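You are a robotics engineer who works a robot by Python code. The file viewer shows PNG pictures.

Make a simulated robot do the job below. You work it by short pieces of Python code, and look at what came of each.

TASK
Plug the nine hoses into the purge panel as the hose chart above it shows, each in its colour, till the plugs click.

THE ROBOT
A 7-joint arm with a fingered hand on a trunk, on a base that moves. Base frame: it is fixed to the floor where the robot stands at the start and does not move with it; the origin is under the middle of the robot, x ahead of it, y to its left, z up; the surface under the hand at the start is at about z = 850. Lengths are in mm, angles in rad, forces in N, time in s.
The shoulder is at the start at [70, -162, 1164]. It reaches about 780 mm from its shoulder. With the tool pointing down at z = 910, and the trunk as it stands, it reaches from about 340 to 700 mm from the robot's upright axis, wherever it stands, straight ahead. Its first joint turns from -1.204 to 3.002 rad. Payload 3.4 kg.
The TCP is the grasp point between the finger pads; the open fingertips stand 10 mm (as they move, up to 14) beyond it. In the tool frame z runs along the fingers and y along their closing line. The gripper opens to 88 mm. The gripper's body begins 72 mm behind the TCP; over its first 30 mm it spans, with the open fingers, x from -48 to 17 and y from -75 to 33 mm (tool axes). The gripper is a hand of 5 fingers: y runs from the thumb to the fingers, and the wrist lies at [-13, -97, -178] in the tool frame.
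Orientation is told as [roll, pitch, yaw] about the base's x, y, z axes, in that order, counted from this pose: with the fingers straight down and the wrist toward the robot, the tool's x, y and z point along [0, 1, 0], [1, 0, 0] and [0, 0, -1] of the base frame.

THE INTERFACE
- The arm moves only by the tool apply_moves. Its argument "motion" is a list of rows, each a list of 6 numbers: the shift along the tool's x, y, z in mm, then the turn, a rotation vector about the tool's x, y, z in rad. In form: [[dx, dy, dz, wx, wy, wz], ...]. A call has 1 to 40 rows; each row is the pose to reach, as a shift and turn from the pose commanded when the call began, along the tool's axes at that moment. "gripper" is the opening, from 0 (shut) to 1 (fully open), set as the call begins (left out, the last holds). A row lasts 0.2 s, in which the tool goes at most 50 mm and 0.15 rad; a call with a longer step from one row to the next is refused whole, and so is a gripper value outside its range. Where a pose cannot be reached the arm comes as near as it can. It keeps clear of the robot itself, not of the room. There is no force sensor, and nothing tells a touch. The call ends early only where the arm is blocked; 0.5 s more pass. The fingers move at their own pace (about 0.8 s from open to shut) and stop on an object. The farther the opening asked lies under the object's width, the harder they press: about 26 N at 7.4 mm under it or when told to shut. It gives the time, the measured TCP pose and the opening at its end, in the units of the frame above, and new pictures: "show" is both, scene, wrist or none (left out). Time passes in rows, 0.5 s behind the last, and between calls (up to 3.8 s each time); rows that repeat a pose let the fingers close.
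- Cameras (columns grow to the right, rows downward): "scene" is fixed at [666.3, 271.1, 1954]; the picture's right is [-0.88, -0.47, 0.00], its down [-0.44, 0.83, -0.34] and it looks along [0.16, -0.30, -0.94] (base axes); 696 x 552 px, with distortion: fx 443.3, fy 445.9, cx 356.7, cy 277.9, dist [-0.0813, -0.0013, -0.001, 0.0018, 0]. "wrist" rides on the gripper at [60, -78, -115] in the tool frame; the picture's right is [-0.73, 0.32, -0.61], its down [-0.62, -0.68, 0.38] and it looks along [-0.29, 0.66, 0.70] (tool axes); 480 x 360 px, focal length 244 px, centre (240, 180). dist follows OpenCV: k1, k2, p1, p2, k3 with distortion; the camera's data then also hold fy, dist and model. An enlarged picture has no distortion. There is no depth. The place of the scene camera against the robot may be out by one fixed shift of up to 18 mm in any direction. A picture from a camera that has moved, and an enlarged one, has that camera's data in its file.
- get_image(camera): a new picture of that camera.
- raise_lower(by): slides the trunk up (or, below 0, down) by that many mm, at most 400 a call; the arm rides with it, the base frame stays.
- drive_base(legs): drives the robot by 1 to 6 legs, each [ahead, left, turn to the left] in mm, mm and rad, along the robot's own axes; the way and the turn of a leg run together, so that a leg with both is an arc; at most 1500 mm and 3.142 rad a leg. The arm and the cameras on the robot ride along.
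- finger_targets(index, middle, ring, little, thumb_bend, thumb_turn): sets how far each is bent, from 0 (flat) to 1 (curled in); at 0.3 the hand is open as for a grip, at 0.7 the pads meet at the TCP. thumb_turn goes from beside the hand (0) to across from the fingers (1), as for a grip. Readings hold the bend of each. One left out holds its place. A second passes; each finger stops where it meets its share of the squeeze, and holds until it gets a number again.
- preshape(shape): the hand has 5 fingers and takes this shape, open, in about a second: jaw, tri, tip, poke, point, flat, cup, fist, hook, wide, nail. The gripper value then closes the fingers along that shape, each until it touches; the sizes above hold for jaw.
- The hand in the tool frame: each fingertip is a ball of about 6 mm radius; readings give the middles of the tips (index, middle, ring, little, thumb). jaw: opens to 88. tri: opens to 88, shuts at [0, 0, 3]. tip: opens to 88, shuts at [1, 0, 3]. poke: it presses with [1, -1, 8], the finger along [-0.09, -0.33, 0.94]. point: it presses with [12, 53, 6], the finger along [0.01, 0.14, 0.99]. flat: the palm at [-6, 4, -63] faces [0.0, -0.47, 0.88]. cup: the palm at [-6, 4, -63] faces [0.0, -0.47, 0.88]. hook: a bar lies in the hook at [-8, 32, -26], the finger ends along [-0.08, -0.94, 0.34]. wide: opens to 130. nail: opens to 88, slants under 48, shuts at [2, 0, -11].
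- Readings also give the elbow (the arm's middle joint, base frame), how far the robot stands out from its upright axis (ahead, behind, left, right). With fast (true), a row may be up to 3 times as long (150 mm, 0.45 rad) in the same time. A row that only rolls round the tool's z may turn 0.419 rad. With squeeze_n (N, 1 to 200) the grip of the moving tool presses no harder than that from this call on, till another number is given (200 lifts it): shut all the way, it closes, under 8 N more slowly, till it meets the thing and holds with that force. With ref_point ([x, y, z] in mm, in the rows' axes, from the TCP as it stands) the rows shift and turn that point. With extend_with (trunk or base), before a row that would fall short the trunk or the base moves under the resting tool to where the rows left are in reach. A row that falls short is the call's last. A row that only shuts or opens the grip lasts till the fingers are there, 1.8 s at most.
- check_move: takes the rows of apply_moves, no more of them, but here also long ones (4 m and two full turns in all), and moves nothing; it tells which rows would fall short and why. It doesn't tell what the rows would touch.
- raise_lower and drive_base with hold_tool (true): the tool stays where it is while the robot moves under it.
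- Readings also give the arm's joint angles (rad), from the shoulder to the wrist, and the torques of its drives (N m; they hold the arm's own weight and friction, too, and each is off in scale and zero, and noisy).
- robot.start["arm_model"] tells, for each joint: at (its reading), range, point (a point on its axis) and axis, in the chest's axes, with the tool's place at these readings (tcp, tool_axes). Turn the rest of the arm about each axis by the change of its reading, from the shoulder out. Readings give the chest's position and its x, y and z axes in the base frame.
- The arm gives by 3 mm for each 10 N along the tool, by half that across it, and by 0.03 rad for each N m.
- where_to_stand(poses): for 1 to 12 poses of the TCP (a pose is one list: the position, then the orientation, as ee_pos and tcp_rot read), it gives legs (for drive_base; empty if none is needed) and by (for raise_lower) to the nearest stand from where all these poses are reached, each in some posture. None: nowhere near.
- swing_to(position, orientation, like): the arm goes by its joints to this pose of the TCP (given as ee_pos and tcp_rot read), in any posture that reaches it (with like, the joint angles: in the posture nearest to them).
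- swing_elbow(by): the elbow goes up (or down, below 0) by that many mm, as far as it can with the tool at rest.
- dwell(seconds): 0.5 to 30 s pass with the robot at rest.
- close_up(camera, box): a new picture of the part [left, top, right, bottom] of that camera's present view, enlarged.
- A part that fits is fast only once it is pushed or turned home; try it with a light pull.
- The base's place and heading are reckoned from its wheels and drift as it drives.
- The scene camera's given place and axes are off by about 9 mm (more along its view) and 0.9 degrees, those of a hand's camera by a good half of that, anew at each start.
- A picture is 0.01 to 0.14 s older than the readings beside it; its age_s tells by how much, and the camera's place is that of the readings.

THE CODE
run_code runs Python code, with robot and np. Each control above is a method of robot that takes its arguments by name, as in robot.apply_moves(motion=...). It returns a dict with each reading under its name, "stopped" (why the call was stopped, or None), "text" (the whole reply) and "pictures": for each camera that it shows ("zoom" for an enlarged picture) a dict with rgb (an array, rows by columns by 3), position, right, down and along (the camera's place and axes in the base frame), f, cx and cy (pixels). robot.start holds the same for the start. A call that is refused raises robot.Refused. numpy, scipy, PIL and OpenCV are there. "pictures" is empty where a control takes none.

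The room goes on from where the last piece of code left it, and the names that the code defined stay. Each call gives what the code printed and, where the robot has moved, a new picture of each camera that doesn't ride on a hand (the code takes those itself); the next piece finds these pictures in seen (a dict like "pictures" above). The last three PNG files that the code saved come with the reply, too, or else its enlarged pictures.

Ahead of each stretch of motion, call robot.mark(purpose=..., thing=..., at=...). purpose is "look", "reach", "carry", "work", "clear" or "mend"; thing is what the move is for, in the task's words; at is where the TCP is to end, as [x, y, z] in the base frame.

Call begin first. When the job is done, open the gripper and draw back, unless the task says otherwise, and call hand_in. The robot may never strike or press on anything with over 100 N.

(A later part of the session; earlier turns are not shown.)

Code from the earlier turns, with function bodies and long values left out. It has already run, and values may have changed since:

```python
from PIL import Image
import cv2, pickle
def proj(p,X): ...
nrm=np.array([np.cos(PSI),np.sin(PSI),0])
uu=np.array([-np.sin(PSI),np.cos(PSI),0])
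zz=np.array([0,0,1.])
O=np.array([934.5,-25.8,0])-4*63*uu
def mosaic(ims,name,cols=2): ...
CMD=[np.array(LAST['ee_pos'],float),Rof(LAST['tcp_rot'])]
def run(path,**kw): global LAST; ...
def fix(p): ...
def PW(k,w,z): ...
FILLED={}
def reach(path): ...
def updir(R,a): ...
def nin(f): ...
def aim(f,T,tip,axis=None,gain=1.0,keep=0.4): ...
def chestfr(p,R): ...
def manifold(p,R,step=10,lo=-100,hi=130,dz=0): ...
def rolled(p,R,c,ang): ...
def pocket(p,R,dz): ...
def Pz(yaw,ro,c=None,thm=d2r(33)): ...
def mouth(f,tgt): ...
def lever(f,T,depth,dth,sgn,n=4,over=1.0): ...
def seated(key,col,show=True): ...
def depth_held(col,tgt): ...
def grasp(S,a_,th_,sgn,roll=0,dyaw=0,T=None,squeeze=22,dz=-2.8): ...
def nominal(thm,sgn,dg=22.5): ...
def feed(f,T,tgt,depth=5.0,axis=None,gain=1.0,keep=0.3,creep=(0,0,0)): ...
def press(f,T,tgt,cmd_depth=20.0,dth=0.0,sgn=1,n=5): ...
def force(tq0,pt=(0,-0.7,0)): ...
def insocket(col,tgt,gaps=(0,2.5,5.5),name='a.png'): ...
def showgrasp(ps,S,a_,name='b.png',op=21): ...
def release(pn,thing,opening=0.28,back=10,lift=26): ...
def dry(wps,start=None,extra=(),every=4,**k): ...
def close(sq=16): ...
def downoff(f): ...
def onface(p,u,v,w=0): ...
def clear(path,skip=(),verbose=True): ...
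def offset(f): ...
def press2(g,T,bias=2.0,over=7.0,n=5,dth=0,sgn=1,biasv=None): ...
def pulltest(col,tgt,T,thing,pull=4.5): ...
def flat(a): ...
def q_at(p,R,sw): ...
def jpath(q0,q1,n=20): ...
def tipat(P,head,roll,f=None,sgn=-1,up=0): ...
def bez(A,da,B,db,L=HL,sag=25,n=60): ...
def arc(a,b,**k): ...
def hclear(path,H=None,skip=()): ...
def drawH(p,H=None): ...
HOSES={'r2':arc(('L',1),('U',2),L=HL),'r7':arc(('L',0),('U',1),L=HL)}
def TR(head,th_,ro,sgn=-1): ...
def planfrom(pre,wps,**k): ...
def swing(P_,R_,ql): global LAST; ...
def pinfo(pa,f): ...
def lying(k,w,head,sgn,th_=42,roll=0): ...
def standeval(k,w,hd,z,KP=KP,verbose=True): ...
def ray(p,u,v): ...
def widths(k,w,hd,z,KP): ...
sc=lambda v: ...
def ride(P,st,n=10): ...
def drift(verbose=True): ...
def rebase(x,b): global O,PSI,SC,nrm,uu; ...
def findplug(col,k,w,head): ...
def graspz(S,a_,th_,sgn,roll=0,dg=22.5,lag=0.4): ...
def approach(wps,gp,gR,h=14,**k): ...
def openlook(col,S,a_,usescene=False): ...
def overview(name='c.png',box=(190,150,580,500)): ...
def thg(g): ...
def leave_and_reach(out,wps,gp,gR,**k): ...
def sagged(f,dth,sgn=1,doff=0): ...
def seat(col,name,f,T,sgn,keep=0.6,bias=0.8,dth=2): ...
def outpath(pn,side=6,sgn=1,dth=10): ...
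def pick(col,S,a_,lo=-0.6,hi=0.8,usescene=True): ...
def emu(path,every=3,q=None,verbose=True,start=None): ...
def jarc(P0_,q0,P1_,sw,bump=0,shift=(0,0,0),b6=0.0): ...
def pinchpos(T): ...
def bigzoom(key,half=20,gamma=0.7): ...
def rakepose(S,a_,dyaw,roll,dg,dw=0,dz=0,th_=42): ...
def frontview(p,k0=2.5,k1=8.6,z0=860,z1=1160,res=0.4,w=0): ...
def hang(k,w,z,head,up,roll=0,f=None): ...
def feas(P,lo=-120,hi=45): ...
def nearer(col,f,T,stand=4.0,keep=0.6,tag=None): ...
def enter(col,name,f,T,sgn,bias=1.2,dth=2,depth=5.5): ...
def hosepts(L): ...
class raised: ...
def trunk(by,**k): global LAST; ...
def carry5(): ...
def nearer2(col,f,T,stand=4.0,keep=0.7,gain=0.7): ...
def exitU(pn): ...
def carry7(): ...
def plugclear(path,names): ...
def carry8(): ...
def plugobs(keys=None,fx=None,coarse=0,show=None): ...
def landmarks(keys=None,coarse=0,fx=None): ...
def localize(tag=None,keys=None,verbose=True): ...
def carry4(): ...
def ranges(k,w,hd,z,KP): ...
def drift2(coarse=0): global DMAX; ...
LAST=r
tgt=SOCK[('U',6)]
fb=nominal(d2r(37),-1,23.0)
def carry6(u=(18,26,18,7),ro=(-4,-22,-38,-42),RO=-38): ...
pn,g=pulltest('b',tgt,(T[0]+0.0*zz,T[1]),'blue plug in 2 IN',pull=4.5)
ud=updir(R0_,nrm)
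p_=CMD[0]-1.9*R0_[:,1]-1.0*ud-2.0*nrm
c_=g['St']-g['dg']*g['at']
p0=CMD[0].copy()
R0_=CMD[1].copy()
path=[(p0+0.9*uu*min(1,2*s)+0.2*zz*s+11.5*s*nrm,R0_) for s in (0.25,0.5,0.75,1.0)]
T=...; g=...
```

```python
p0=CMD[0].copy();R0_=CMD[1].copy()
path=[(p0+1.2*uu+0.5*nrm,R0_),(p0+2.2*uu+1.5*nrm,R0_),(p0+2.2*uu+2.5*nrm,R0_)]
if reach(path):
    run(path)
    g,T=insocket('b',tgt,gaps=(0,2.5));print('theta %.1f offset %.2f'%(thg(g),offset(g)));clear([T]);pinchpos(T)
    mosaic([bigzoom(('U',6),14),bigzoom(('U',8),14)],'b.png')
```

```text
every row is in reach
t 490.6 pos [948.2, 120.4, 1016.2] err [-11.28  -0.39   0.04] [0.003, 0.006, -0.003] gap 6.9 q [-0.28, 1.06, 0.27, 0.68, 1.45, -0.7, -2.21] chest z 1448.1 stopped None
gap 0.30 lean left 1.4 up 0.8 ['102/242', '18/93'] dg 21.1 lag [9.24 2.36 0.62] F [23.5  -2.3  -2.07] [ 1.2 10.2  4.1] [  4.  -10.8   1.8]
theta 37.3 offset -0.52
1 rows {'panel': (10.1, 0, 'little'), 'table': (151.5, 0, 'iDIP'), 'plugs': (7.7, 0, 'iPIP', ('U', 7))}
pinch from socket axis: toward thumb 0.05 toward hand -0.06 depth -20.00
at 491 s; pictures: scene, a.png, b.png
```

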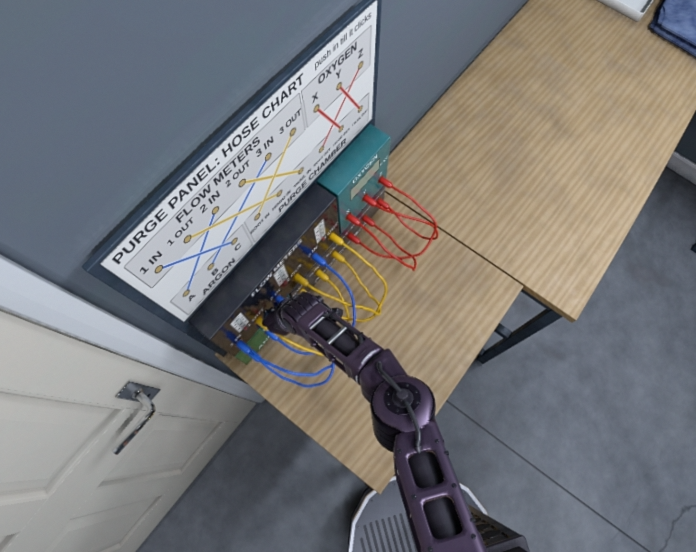

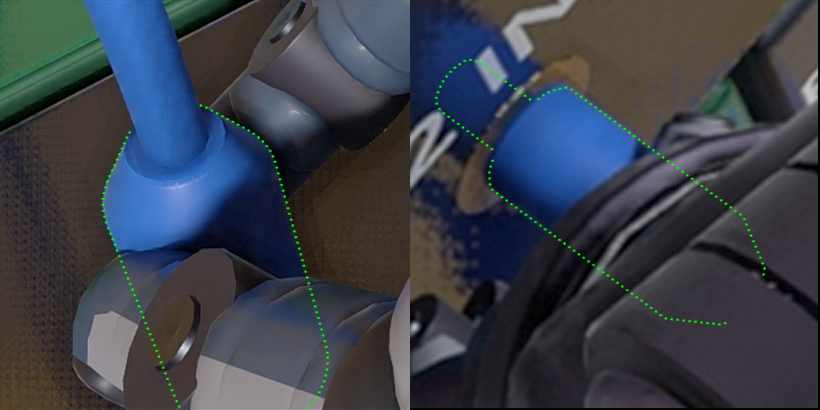

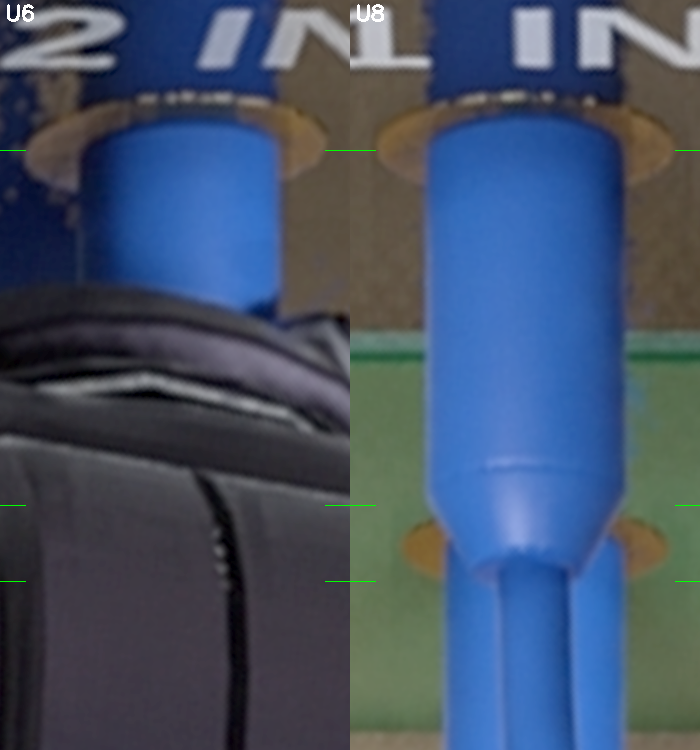

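```python
pn,g=pulltest('b',tgt,(T[0]+0.5*zz+0.8*uu-0.5*nrm,T[1]),'blue plug in 2 IN',pull=5.0)
def edgey(key):
    ims=np.mean([bigzoom(key,14,1.0).astype(float) for _ in range(3)],axis=0)
    pr=(ims[95:150,150:200,2]-ims[95:150,150:200,0]).mean(1);hi=pr[-8:].mean();lo=pr[8:14].mean()
    i=np.where(pr[10:]>(hi+lo)/2)[0][0]+10;return 95+i-1+((hi+lo)/2-pr[i-1])/(pr[i]-pr[i-1])
print({k_:round(edgey(('U',k_)),1) for k_ in (6,8)})
mosaic([bigzoom(('U',6),14),bigzoom(('U',8),14),bigzoom(('U',4),14)],'b.png',3)
```

```text
t 491.3 pos [945.1, 120.7, 1016.0] err [ 2.38 -1.31 -0.04] [-0.0, -0.006, -0.002] gap 6.3 q [-0.45, 1.06, 0.34, 0.83, 1.44, -0.65, -2.1] chest z 1448.1 stopped None
gap 0.72 lean left 1.4 up 0.3 ['93/232', '20/93'] dg 23.3 lag [-3.67  1.31  0.96] F [-5.87  0.11 -0.99] [ 1.2 10.2  4.1] [  0.9 -11.1   1.6]
{6: np.float64(121.6), 8: np.float64(115.7)}
at 491 s; pictures: scene, a.png, b.png
```

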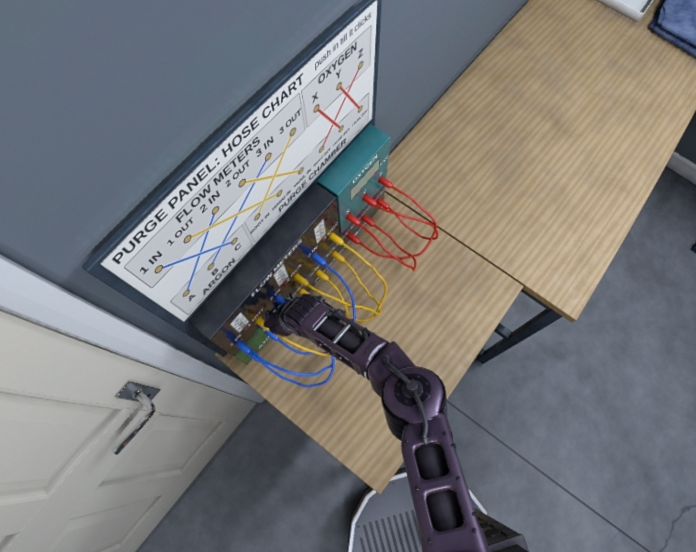

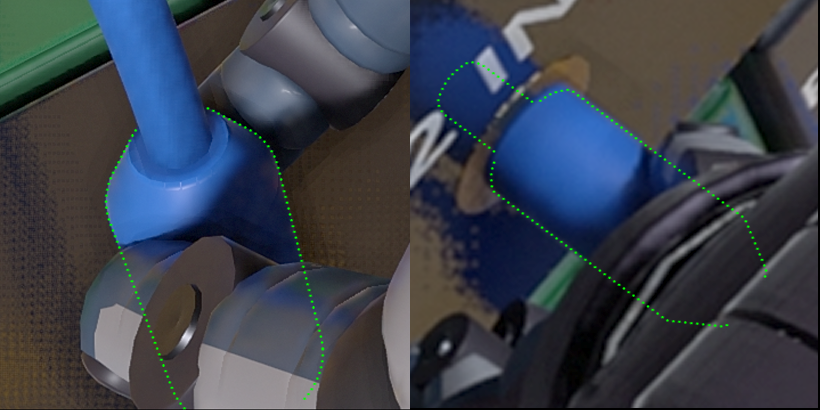

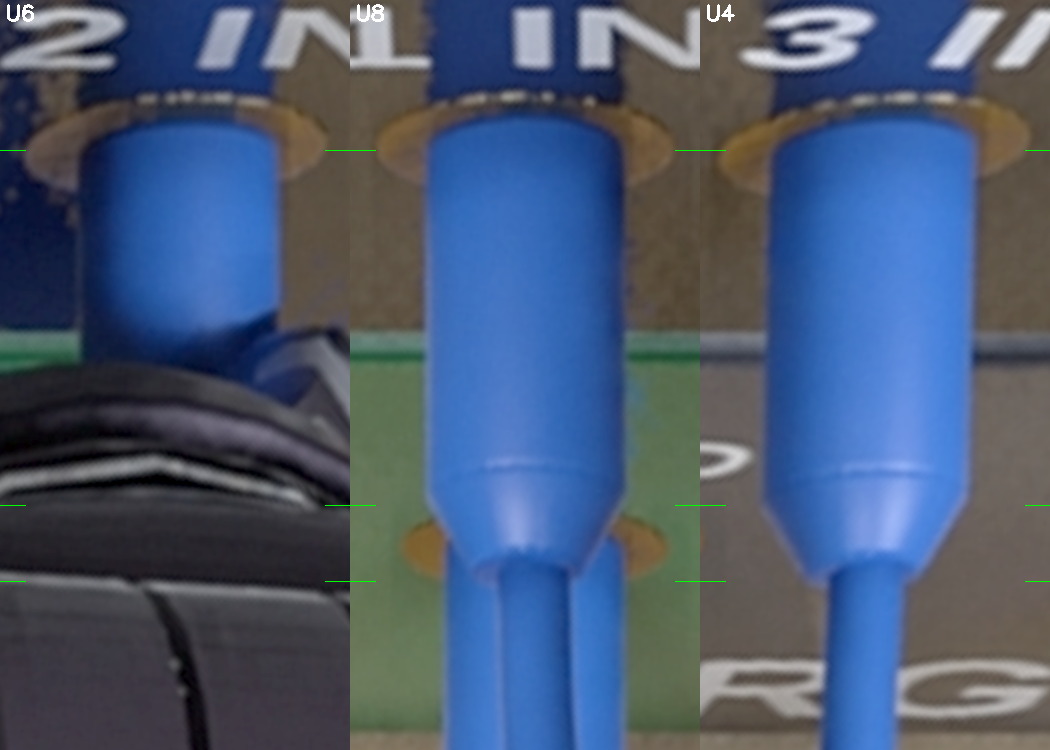

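```python
R0_=CMD[1].copy()
path=[(pn+1.0*nrm+0.8*zz,R0_),(pn+6*nrm+1.6*zz+0.7*uu,R0_),(pn+10.5*nrm+2.0*zz+1.2*uu,R0_),(pn+13*nrm+2.2*zz+1.5*uu,R0_)];clear(path)
robot.mark(purpose='work',thing='blue hose plug into 2 IN',at=path[-1][0].round().tolist())
if reach(path):
    run(path)
    g,T=insocket('b',tgt,gaps=(0,2.5));print('theta %.1f offset %.2f'%(thg(g),offset(g)));clear([T]);pinchpos(T)
    print({k_:round(edgey(('U',k_)),1) for k_ in (6,8,4)})
    mosaic([bigzoom(('U',6),14),bigzoom(('U',8),14)],'b.png')
```

```text
4 rows {'panel': (-0.2, 3, 'tTip'), 'table': (152.7, 0, 'iDIP'), 'plugs': (5.9, 3, 'iPIP', ('U', 7))}
every row is in reach
t 492.5 pos [951.5, 121.1, 1018.3] err [-9.22  0.58  0.06] [0.004, 0.008, -0.005] gap 7.0 q [-0.27, 1.06, 0.27, 0.68, 1.46, -0.71, -2.21] chest z 1449.1 stopped None
gap 0.33 lean left 0.6 up -1.2 ['100/240', '13/93'] dg 20.2 lag [8.85 1.61 1.07] F [21.71 -2.64  1.68] [ 1.2 10.2  4.1] [  6.7 -10.1   2.5]
theta 39.4 offset -1.33
1 rows {'panel': (8.6, 0, 'little'), 'table': (153.1, 0, 'iDIP'), 'plugs': (7.2, 0, 'iPIP', ('U', 7))}
pinch from socket axis: toward thumb 0.48 toward hand 1.65 depth -18.34
{6: np.float64(116.6), 8: np.float64(115.6), 4: np.float64(117.5)}
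at 492 s; pictures: scene, a.png, b.png
```

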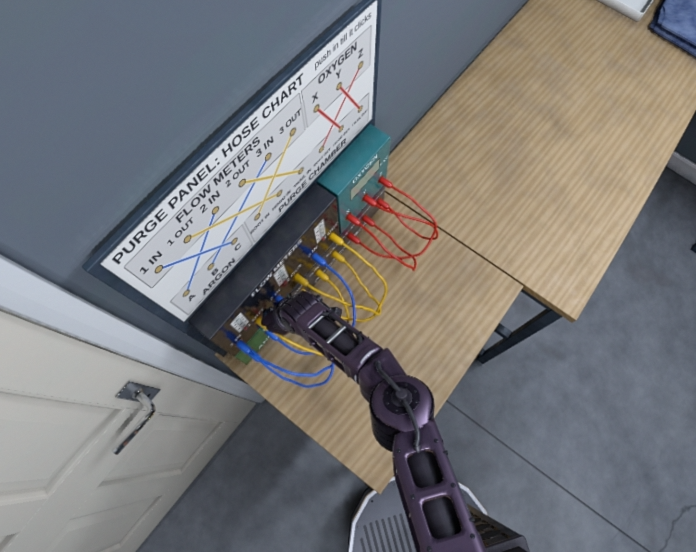

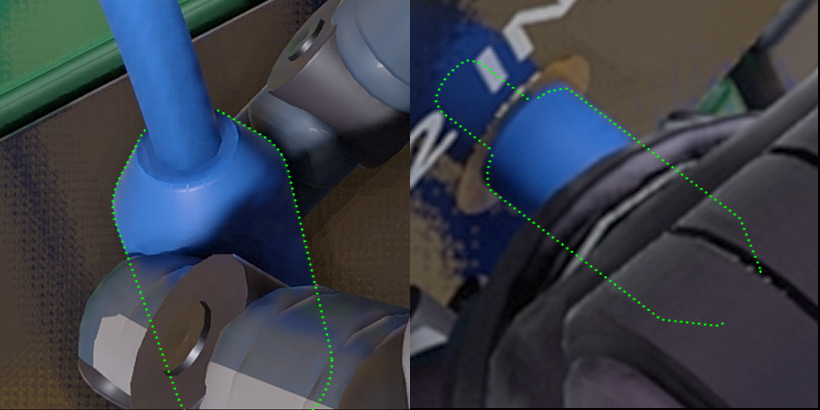

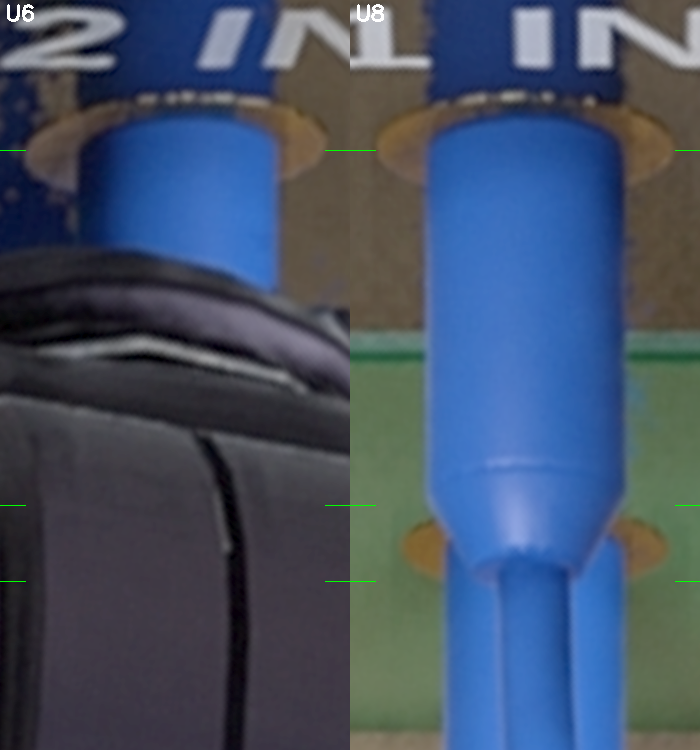

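```python
pn,g=pulltest('b',tgt,(T[0]+0.2*zz+0.8*uu-1.0*nrm,T[1]),'blue plug in 2 IN',pull=4.5)
print({k_:round(edgey(('U',k_)),1) for k_ in (6,8,4)})
mosaic([bigzoom(('U',6),14),bigzoom(('U',8),14)],'b.png')
FILLED[('U',6)]='b'
HOSES['b9']=hosepts([(8,34,909),(8,80,895),(7.9,140,872),(7.2,195,885),(6.4,170,940),(6.05,120,995),(6,75,1010),(6,34,1014)])
out=exitU(pn)
fin=tipat(PW(6.2,250,1105),-35,-35,fb,-1,up=14)
path=planfrom(out,[tipat(PW(6.3,130,1085),-14,-42,fb,-1,up=6),fin],v=45,w=0.14);clear(path[2:],skip=[('U',6)]);hclear(path[4:]);reach(path);emu(path,2);
```

```text
t 493.3 pos [947.6, 120.2, 1018.2] err [ 3.14 -2.22  0.84] [0.003, -0.004, 0.001] gap 6.4 q [-0.45, 1.06, 0.35, 0.83, 1.45, -0.66, -2.11] chest z 1448.6 stopped None
gap 0.66 lean left 1.1 up -1.8 ['93/229', '16/92'] dg 21.7 lag [-3.72  1.97  0.34] F [-7.97 -1.77  1.87] [ 0.  11.   4.3] [ 2.7 -9.6  2.2]
{6: np.float64(116.9), 8: np.float64(115.7), 4: np.float64(117.6)}
10 rows {'panel': (23.6, 0, 'tTip'), 'table': (159.6, 0, 'iDIP'), 'plugs': (9.5, 0, 'iPIP', ('U', 7))}
hoses {'r2': (261.1, 0, 'tTip'), 'r7': (323.9, 0, 'tTip'), 'r4': (300.3, 0, 'tTip'), 'F': (162.7, 0, 'iTip'), 'tube3': (165.0, 0, 'tTip'), 'tube5': (51.2, 0, 'tTip'), 'tube7': (45.1, 0, 'little'), 'b1': (70.6, 0, 'iPIP'), 'b3': (130.9, 0, 'iTip'), 'b9': (43.0, 0, 'iTip'), 'y5': (83.4, 0, 'tTip'), 'y6': (32.3, 0, 'iTip')}
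every row is in reach
  row 2 [-0.44  1.06  0.33  0.82  1.44 -0.66 -2.11] err 0.0 swivel -2
  row 4 [-0.75  1.08  0.49  1.12  1.35 -0.64 -1.82] err 0.0 swivel 6
  row 6 [-0.96  0.99  0.7   1.42  1.07 -0.71 -1.48] err 0.0 swivel 5
  row 8 [-0.99  0.7   0.81  1.86  0.57 -0.97 -1.02] err 0.0 swivel -6
  row 10 [-0.97  0.42  0.82  2.16  0.26 -1.13 -0.79] err 0.0 swivel -14
  row 12 [-0.96  0.25  0.8   2.3   0.09 -1.19 -0.69] err 0.0 swivel -17
  least margin 0.16
at 493 s; pictures: scene, a.png, b.png
```

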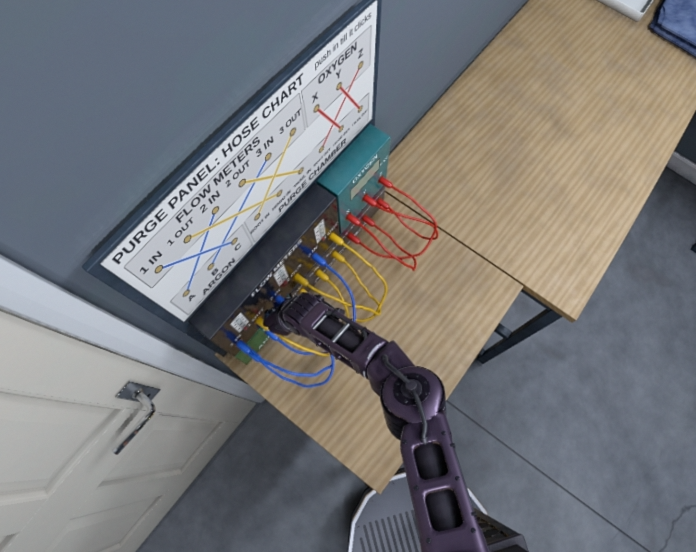

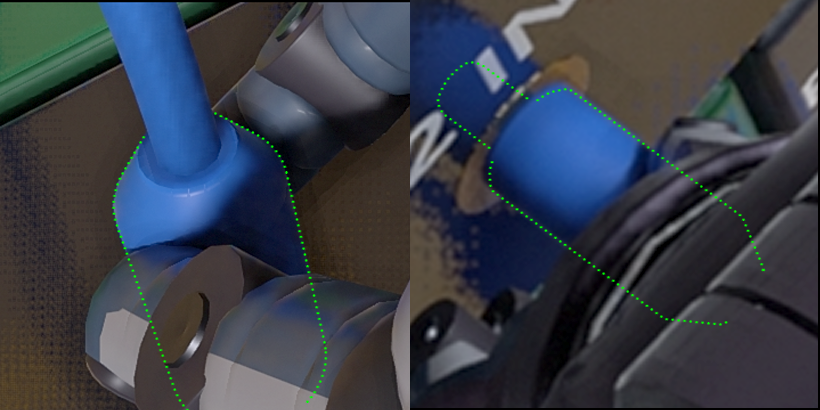

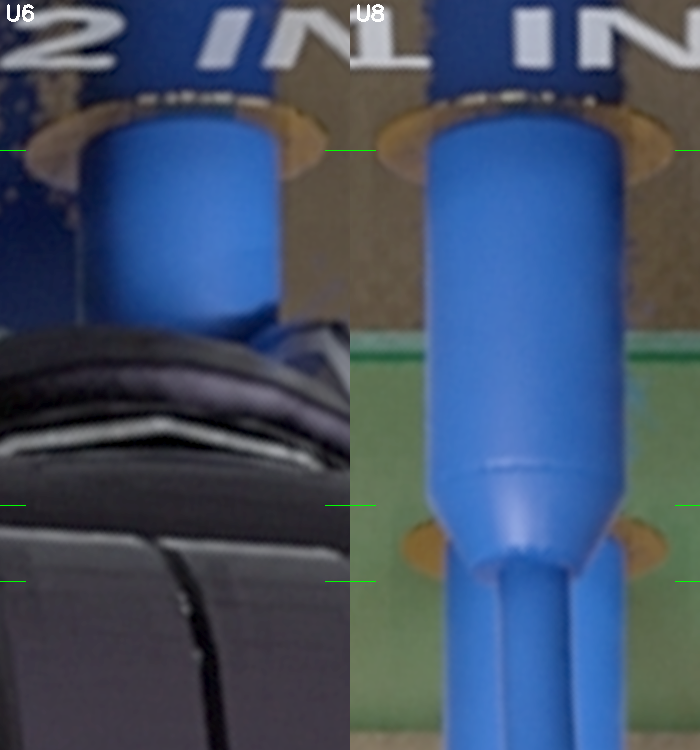

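```python
robot.mark(purpose='clear',thing='blue plug in 2 IN',at=fin[0].round().tolist())
run(path[:6],gripper=0.27)
run(path[6:],gripper=0.8)
for key in sorted(FILLED): seated(key,FILLED[key])
mosaic([cv2.resize(bigzoom(('U',k_),12),None,fx=0.55,fy=0.55,interpolation=cv2.INTER_AREA) for k_ in range(8,-1,-1)]+[cv2.resize(bigzoom(('L',k_),12),None,fx=0.55,fy=0.55,interpolation=cv2.INTER_AREA) for k_ in range(8,-1,-1)],'b.png',9)
p=robot.get_image(camera='wrist')['pictures']['wrist'];Image.fromarray(np.asarray(p['rgb']).astype(np.uint8)).resize((960,720),Image.LANCZOS).rotate(180).save('a.png')
overview('c.png');
```

```text
t 495.1 pos [895.8, 151.1, 1063.2] err [-1.39 -1.74 -1.01] [0.003, -0.003, -0.002] gap 25.1 q [-0.97, 0.99, 0.7, 1.42, 1.07, -0.71, -1.48] chest z 1447.9 stopped None
t 497.3 pos [698.9, 190.4, 1097.1] err [-2.29 -2.01 -0.34] [0.005, -0.003, -0.003] gap 73.3 q [-0.88, 0.17, 0.86, 2.3, 0.11, -1.19, -0.82] chest z 1449.3 stopped None
('L', 0) r shoulder gap -0.95 yaw -1.4 ['48/79']
('L', 1) r shoulder gap -0.64 yaw -1.8 ['58/79']
('L', 2) r shoulder gap -0.41 yaw -0.7 ['57/81']
('L', 3) y shoulder gap -0.38 yaw -1.6 ['61/82']
('L', 4) y shoulder gap -0.83 yaw -2.1 ['59/82']
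('L', 5) y shoulder gap -0.49 yaw -1.8 ['60/83']
('L', 6) b shoulder gap -0.53 yaw -1.5 ['58/85']
('L', 7) b shoulder gap -0.89 yaw 0.7 ['33/85']
('L', 8) b shoulder gap -0.66 yaw -0.2 ['60/88']
('U', 0) r shoulder gap -1.17 yaw 0.6 ['61/85']
('U', 1) r shoulder gap -1.14 yaw 0.0 ['54/85']
('U', 2) r shoulder gap -1.22 yaw -0.2 ['62/89']
('U', 3) y shoulder gap -0.62 yaw 0.1 ['65/90']
('U', 4) b shoulder gap -0.64 yaw -1.5 ['66/91']
('U', 5) y shoulder gap -0.66 yaw 0.7 ['68/91']
('U', 6) b shoulder gap -0.54 yaw 1.2 ['58/94']
('U', 7) y shoulder gap -0.59 yaw 0.8 ['70/94']
('U', 8) b shoulder gap -0.47 yaw 0.1 ['63/96']
at 497 s; pictures: scene, b.png, a.png, c.png
```

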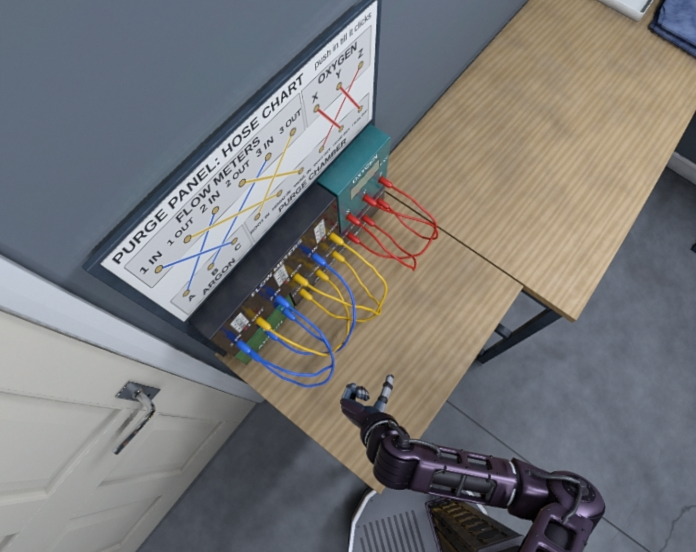

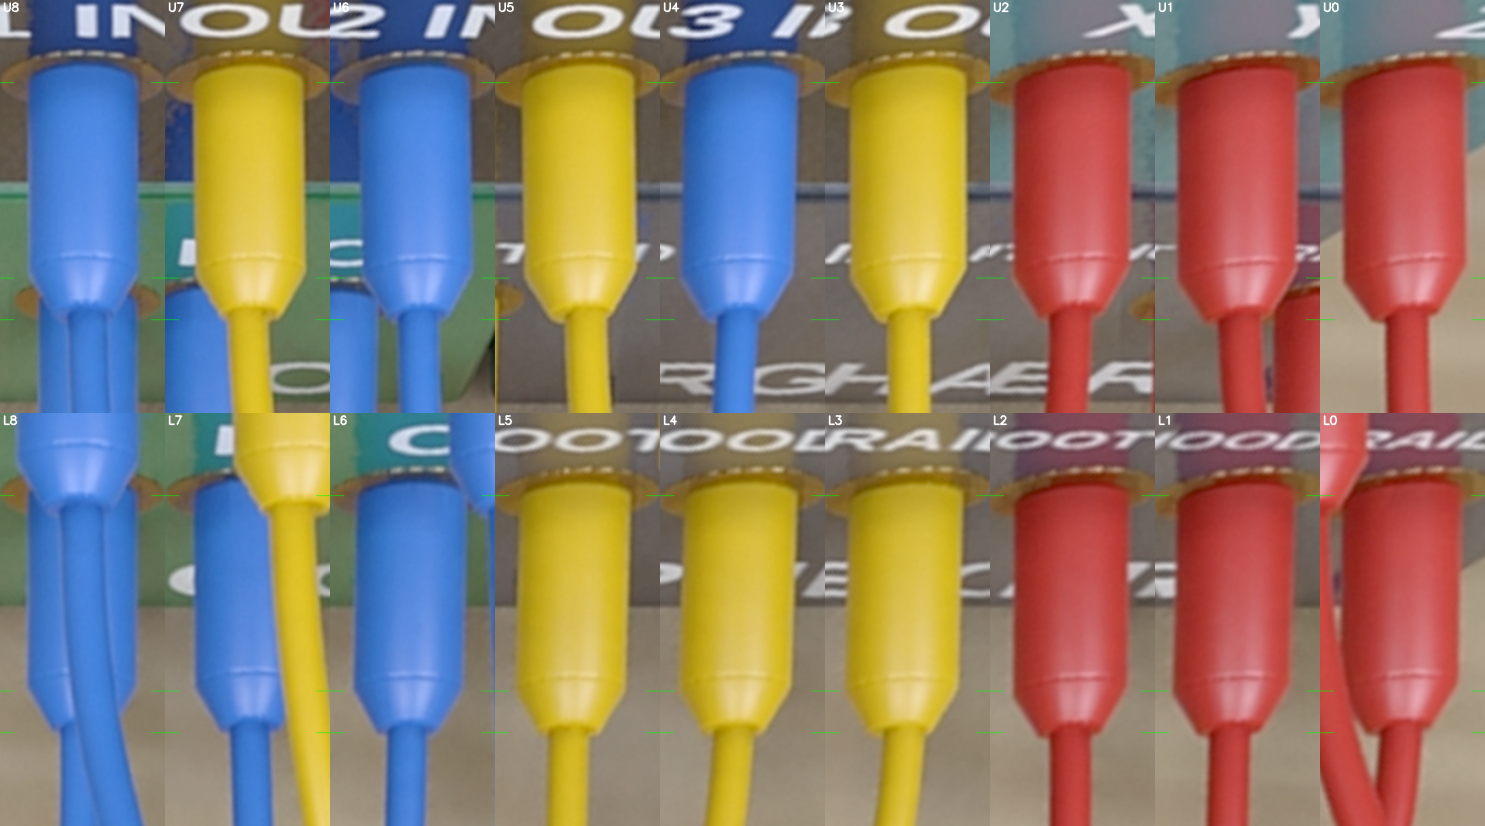

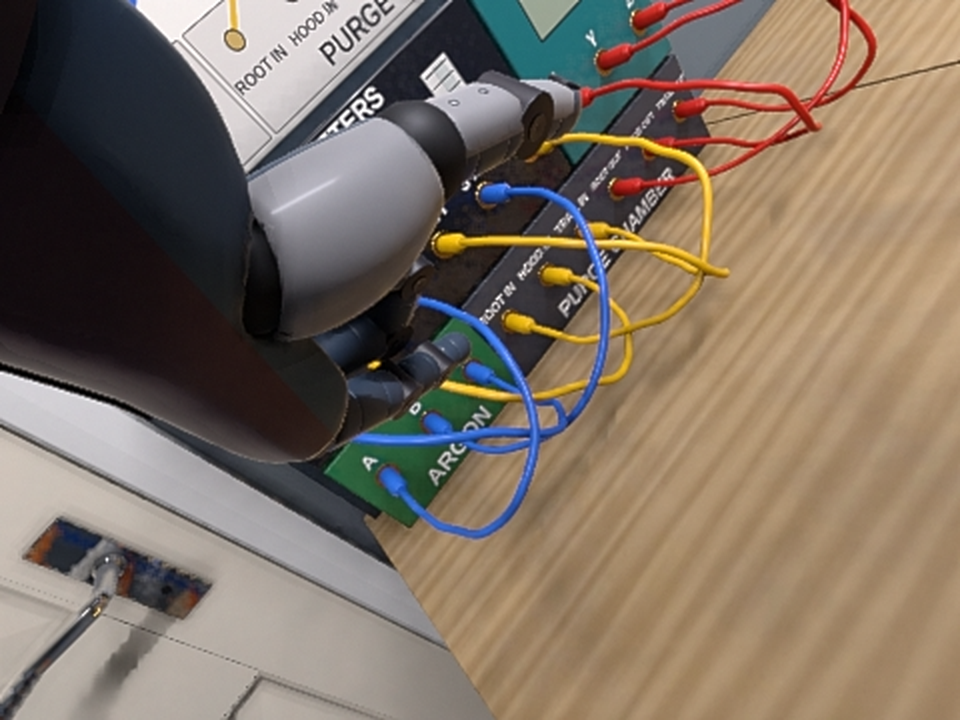

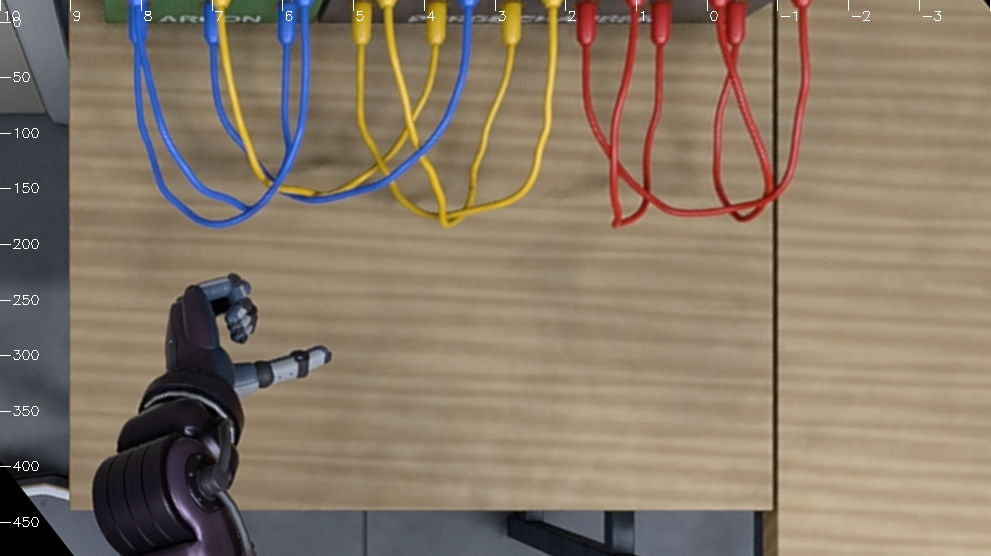

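```python
def frontview(p,k0,k1,z0,z1,w,res):
    us=np.arange(k1*63.65,k0*63.65,-res);zs=np.arange(z1,z0,-res);U,Z=np.meshgrid(us,zs)
    P=O+U.reshape(-1,1)*uu-w*nrm+Z.reshape(-1,1)*zz
    uv=proj(p,P).astype(np.float32).reshape(len(zs),len(us),2)-0.5
    return cv2.remap(np.asarray(p['rgb']).astype(np.uint8),uv[...,0],uv[...,1],cv2.INTER_CUBIC)
p=fix(robot.close_up(camera='scene',box=[70,0,470,317+20])['pictures']['zoom'])
Image.fromarray(frontview(p,-1.2,9.2,1160,1480,-45,0.55)).save('a.png')
p=robot.close_up(camera='scene',box=[195,150,495,400])['pictures']['zoom']
Image.fromarray(np.asarray(p['rgb']).astype(np.uint8)).resize((1200,1000),Image.LANCZOS).rotate(-50,expand=True,resample=Image.BICUBIC).crop((100,350,1450,1250)).save('b.png')
```

```text
at 497 s; pictures: a.png, b.png
```

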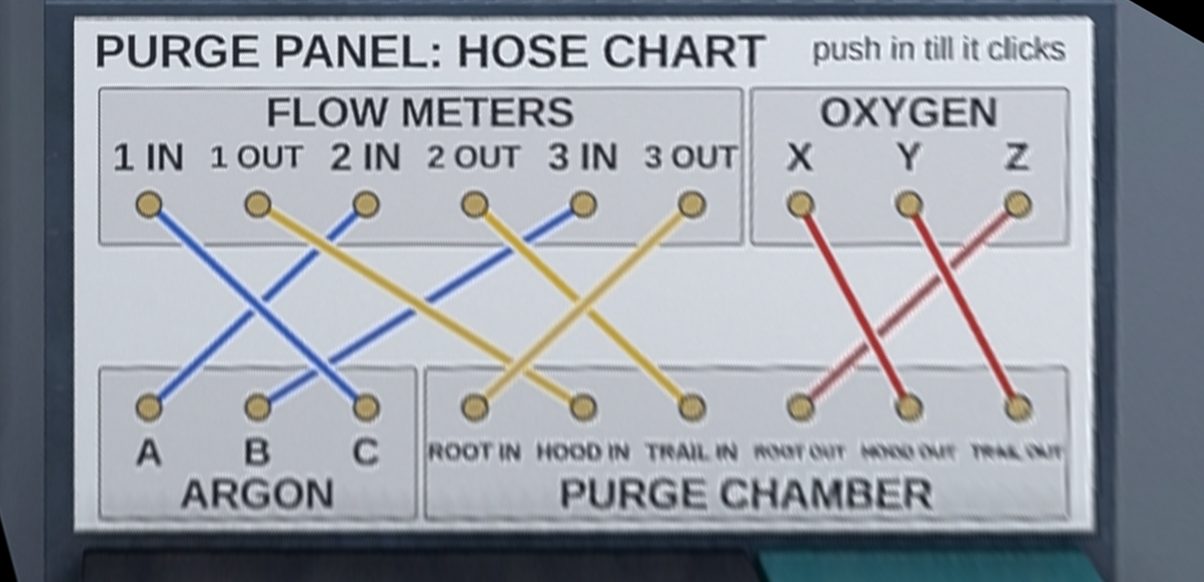

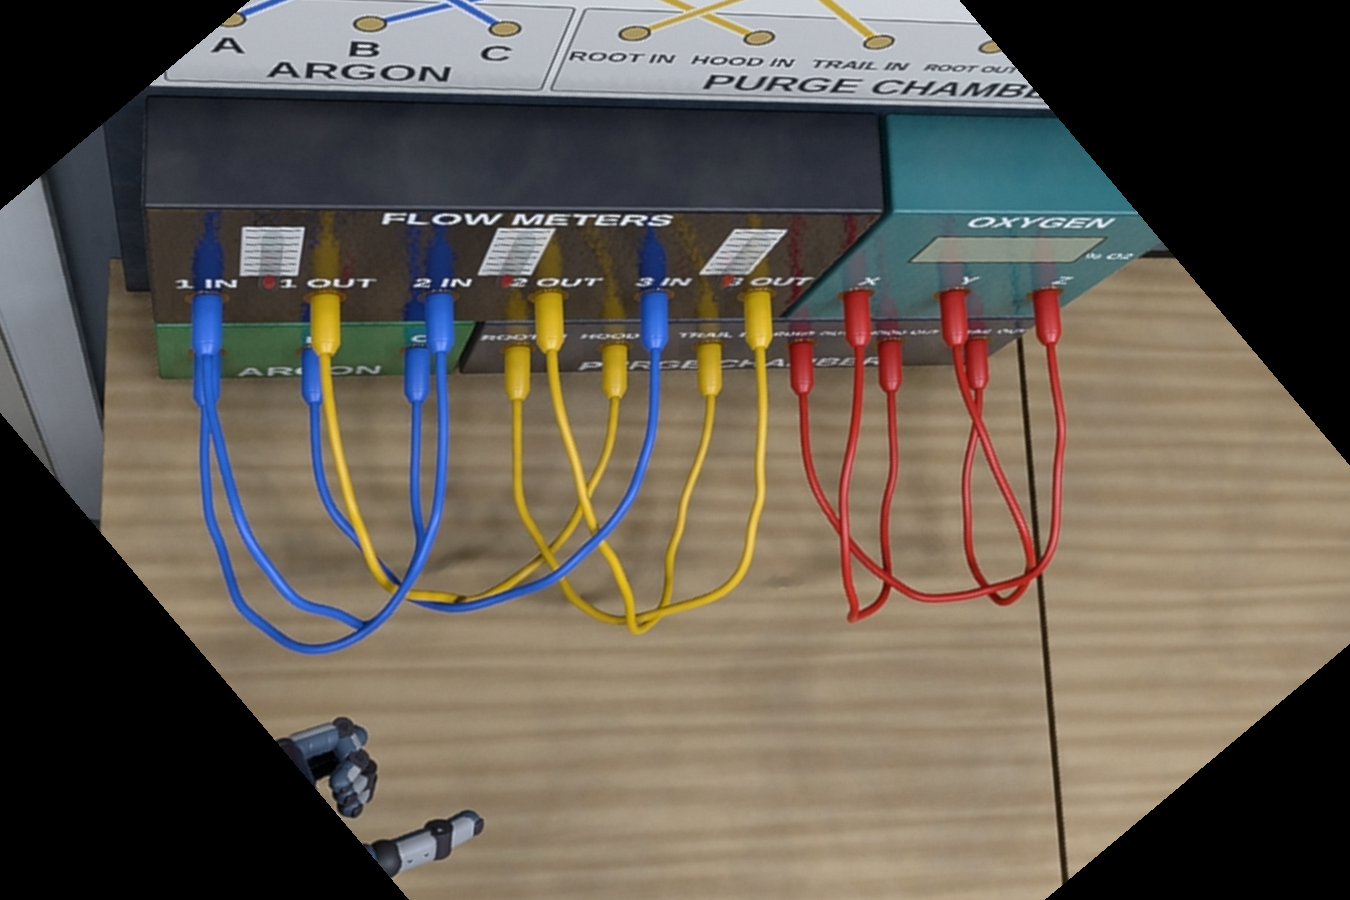

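Request:
hand_in()

```text
Handed in.
```

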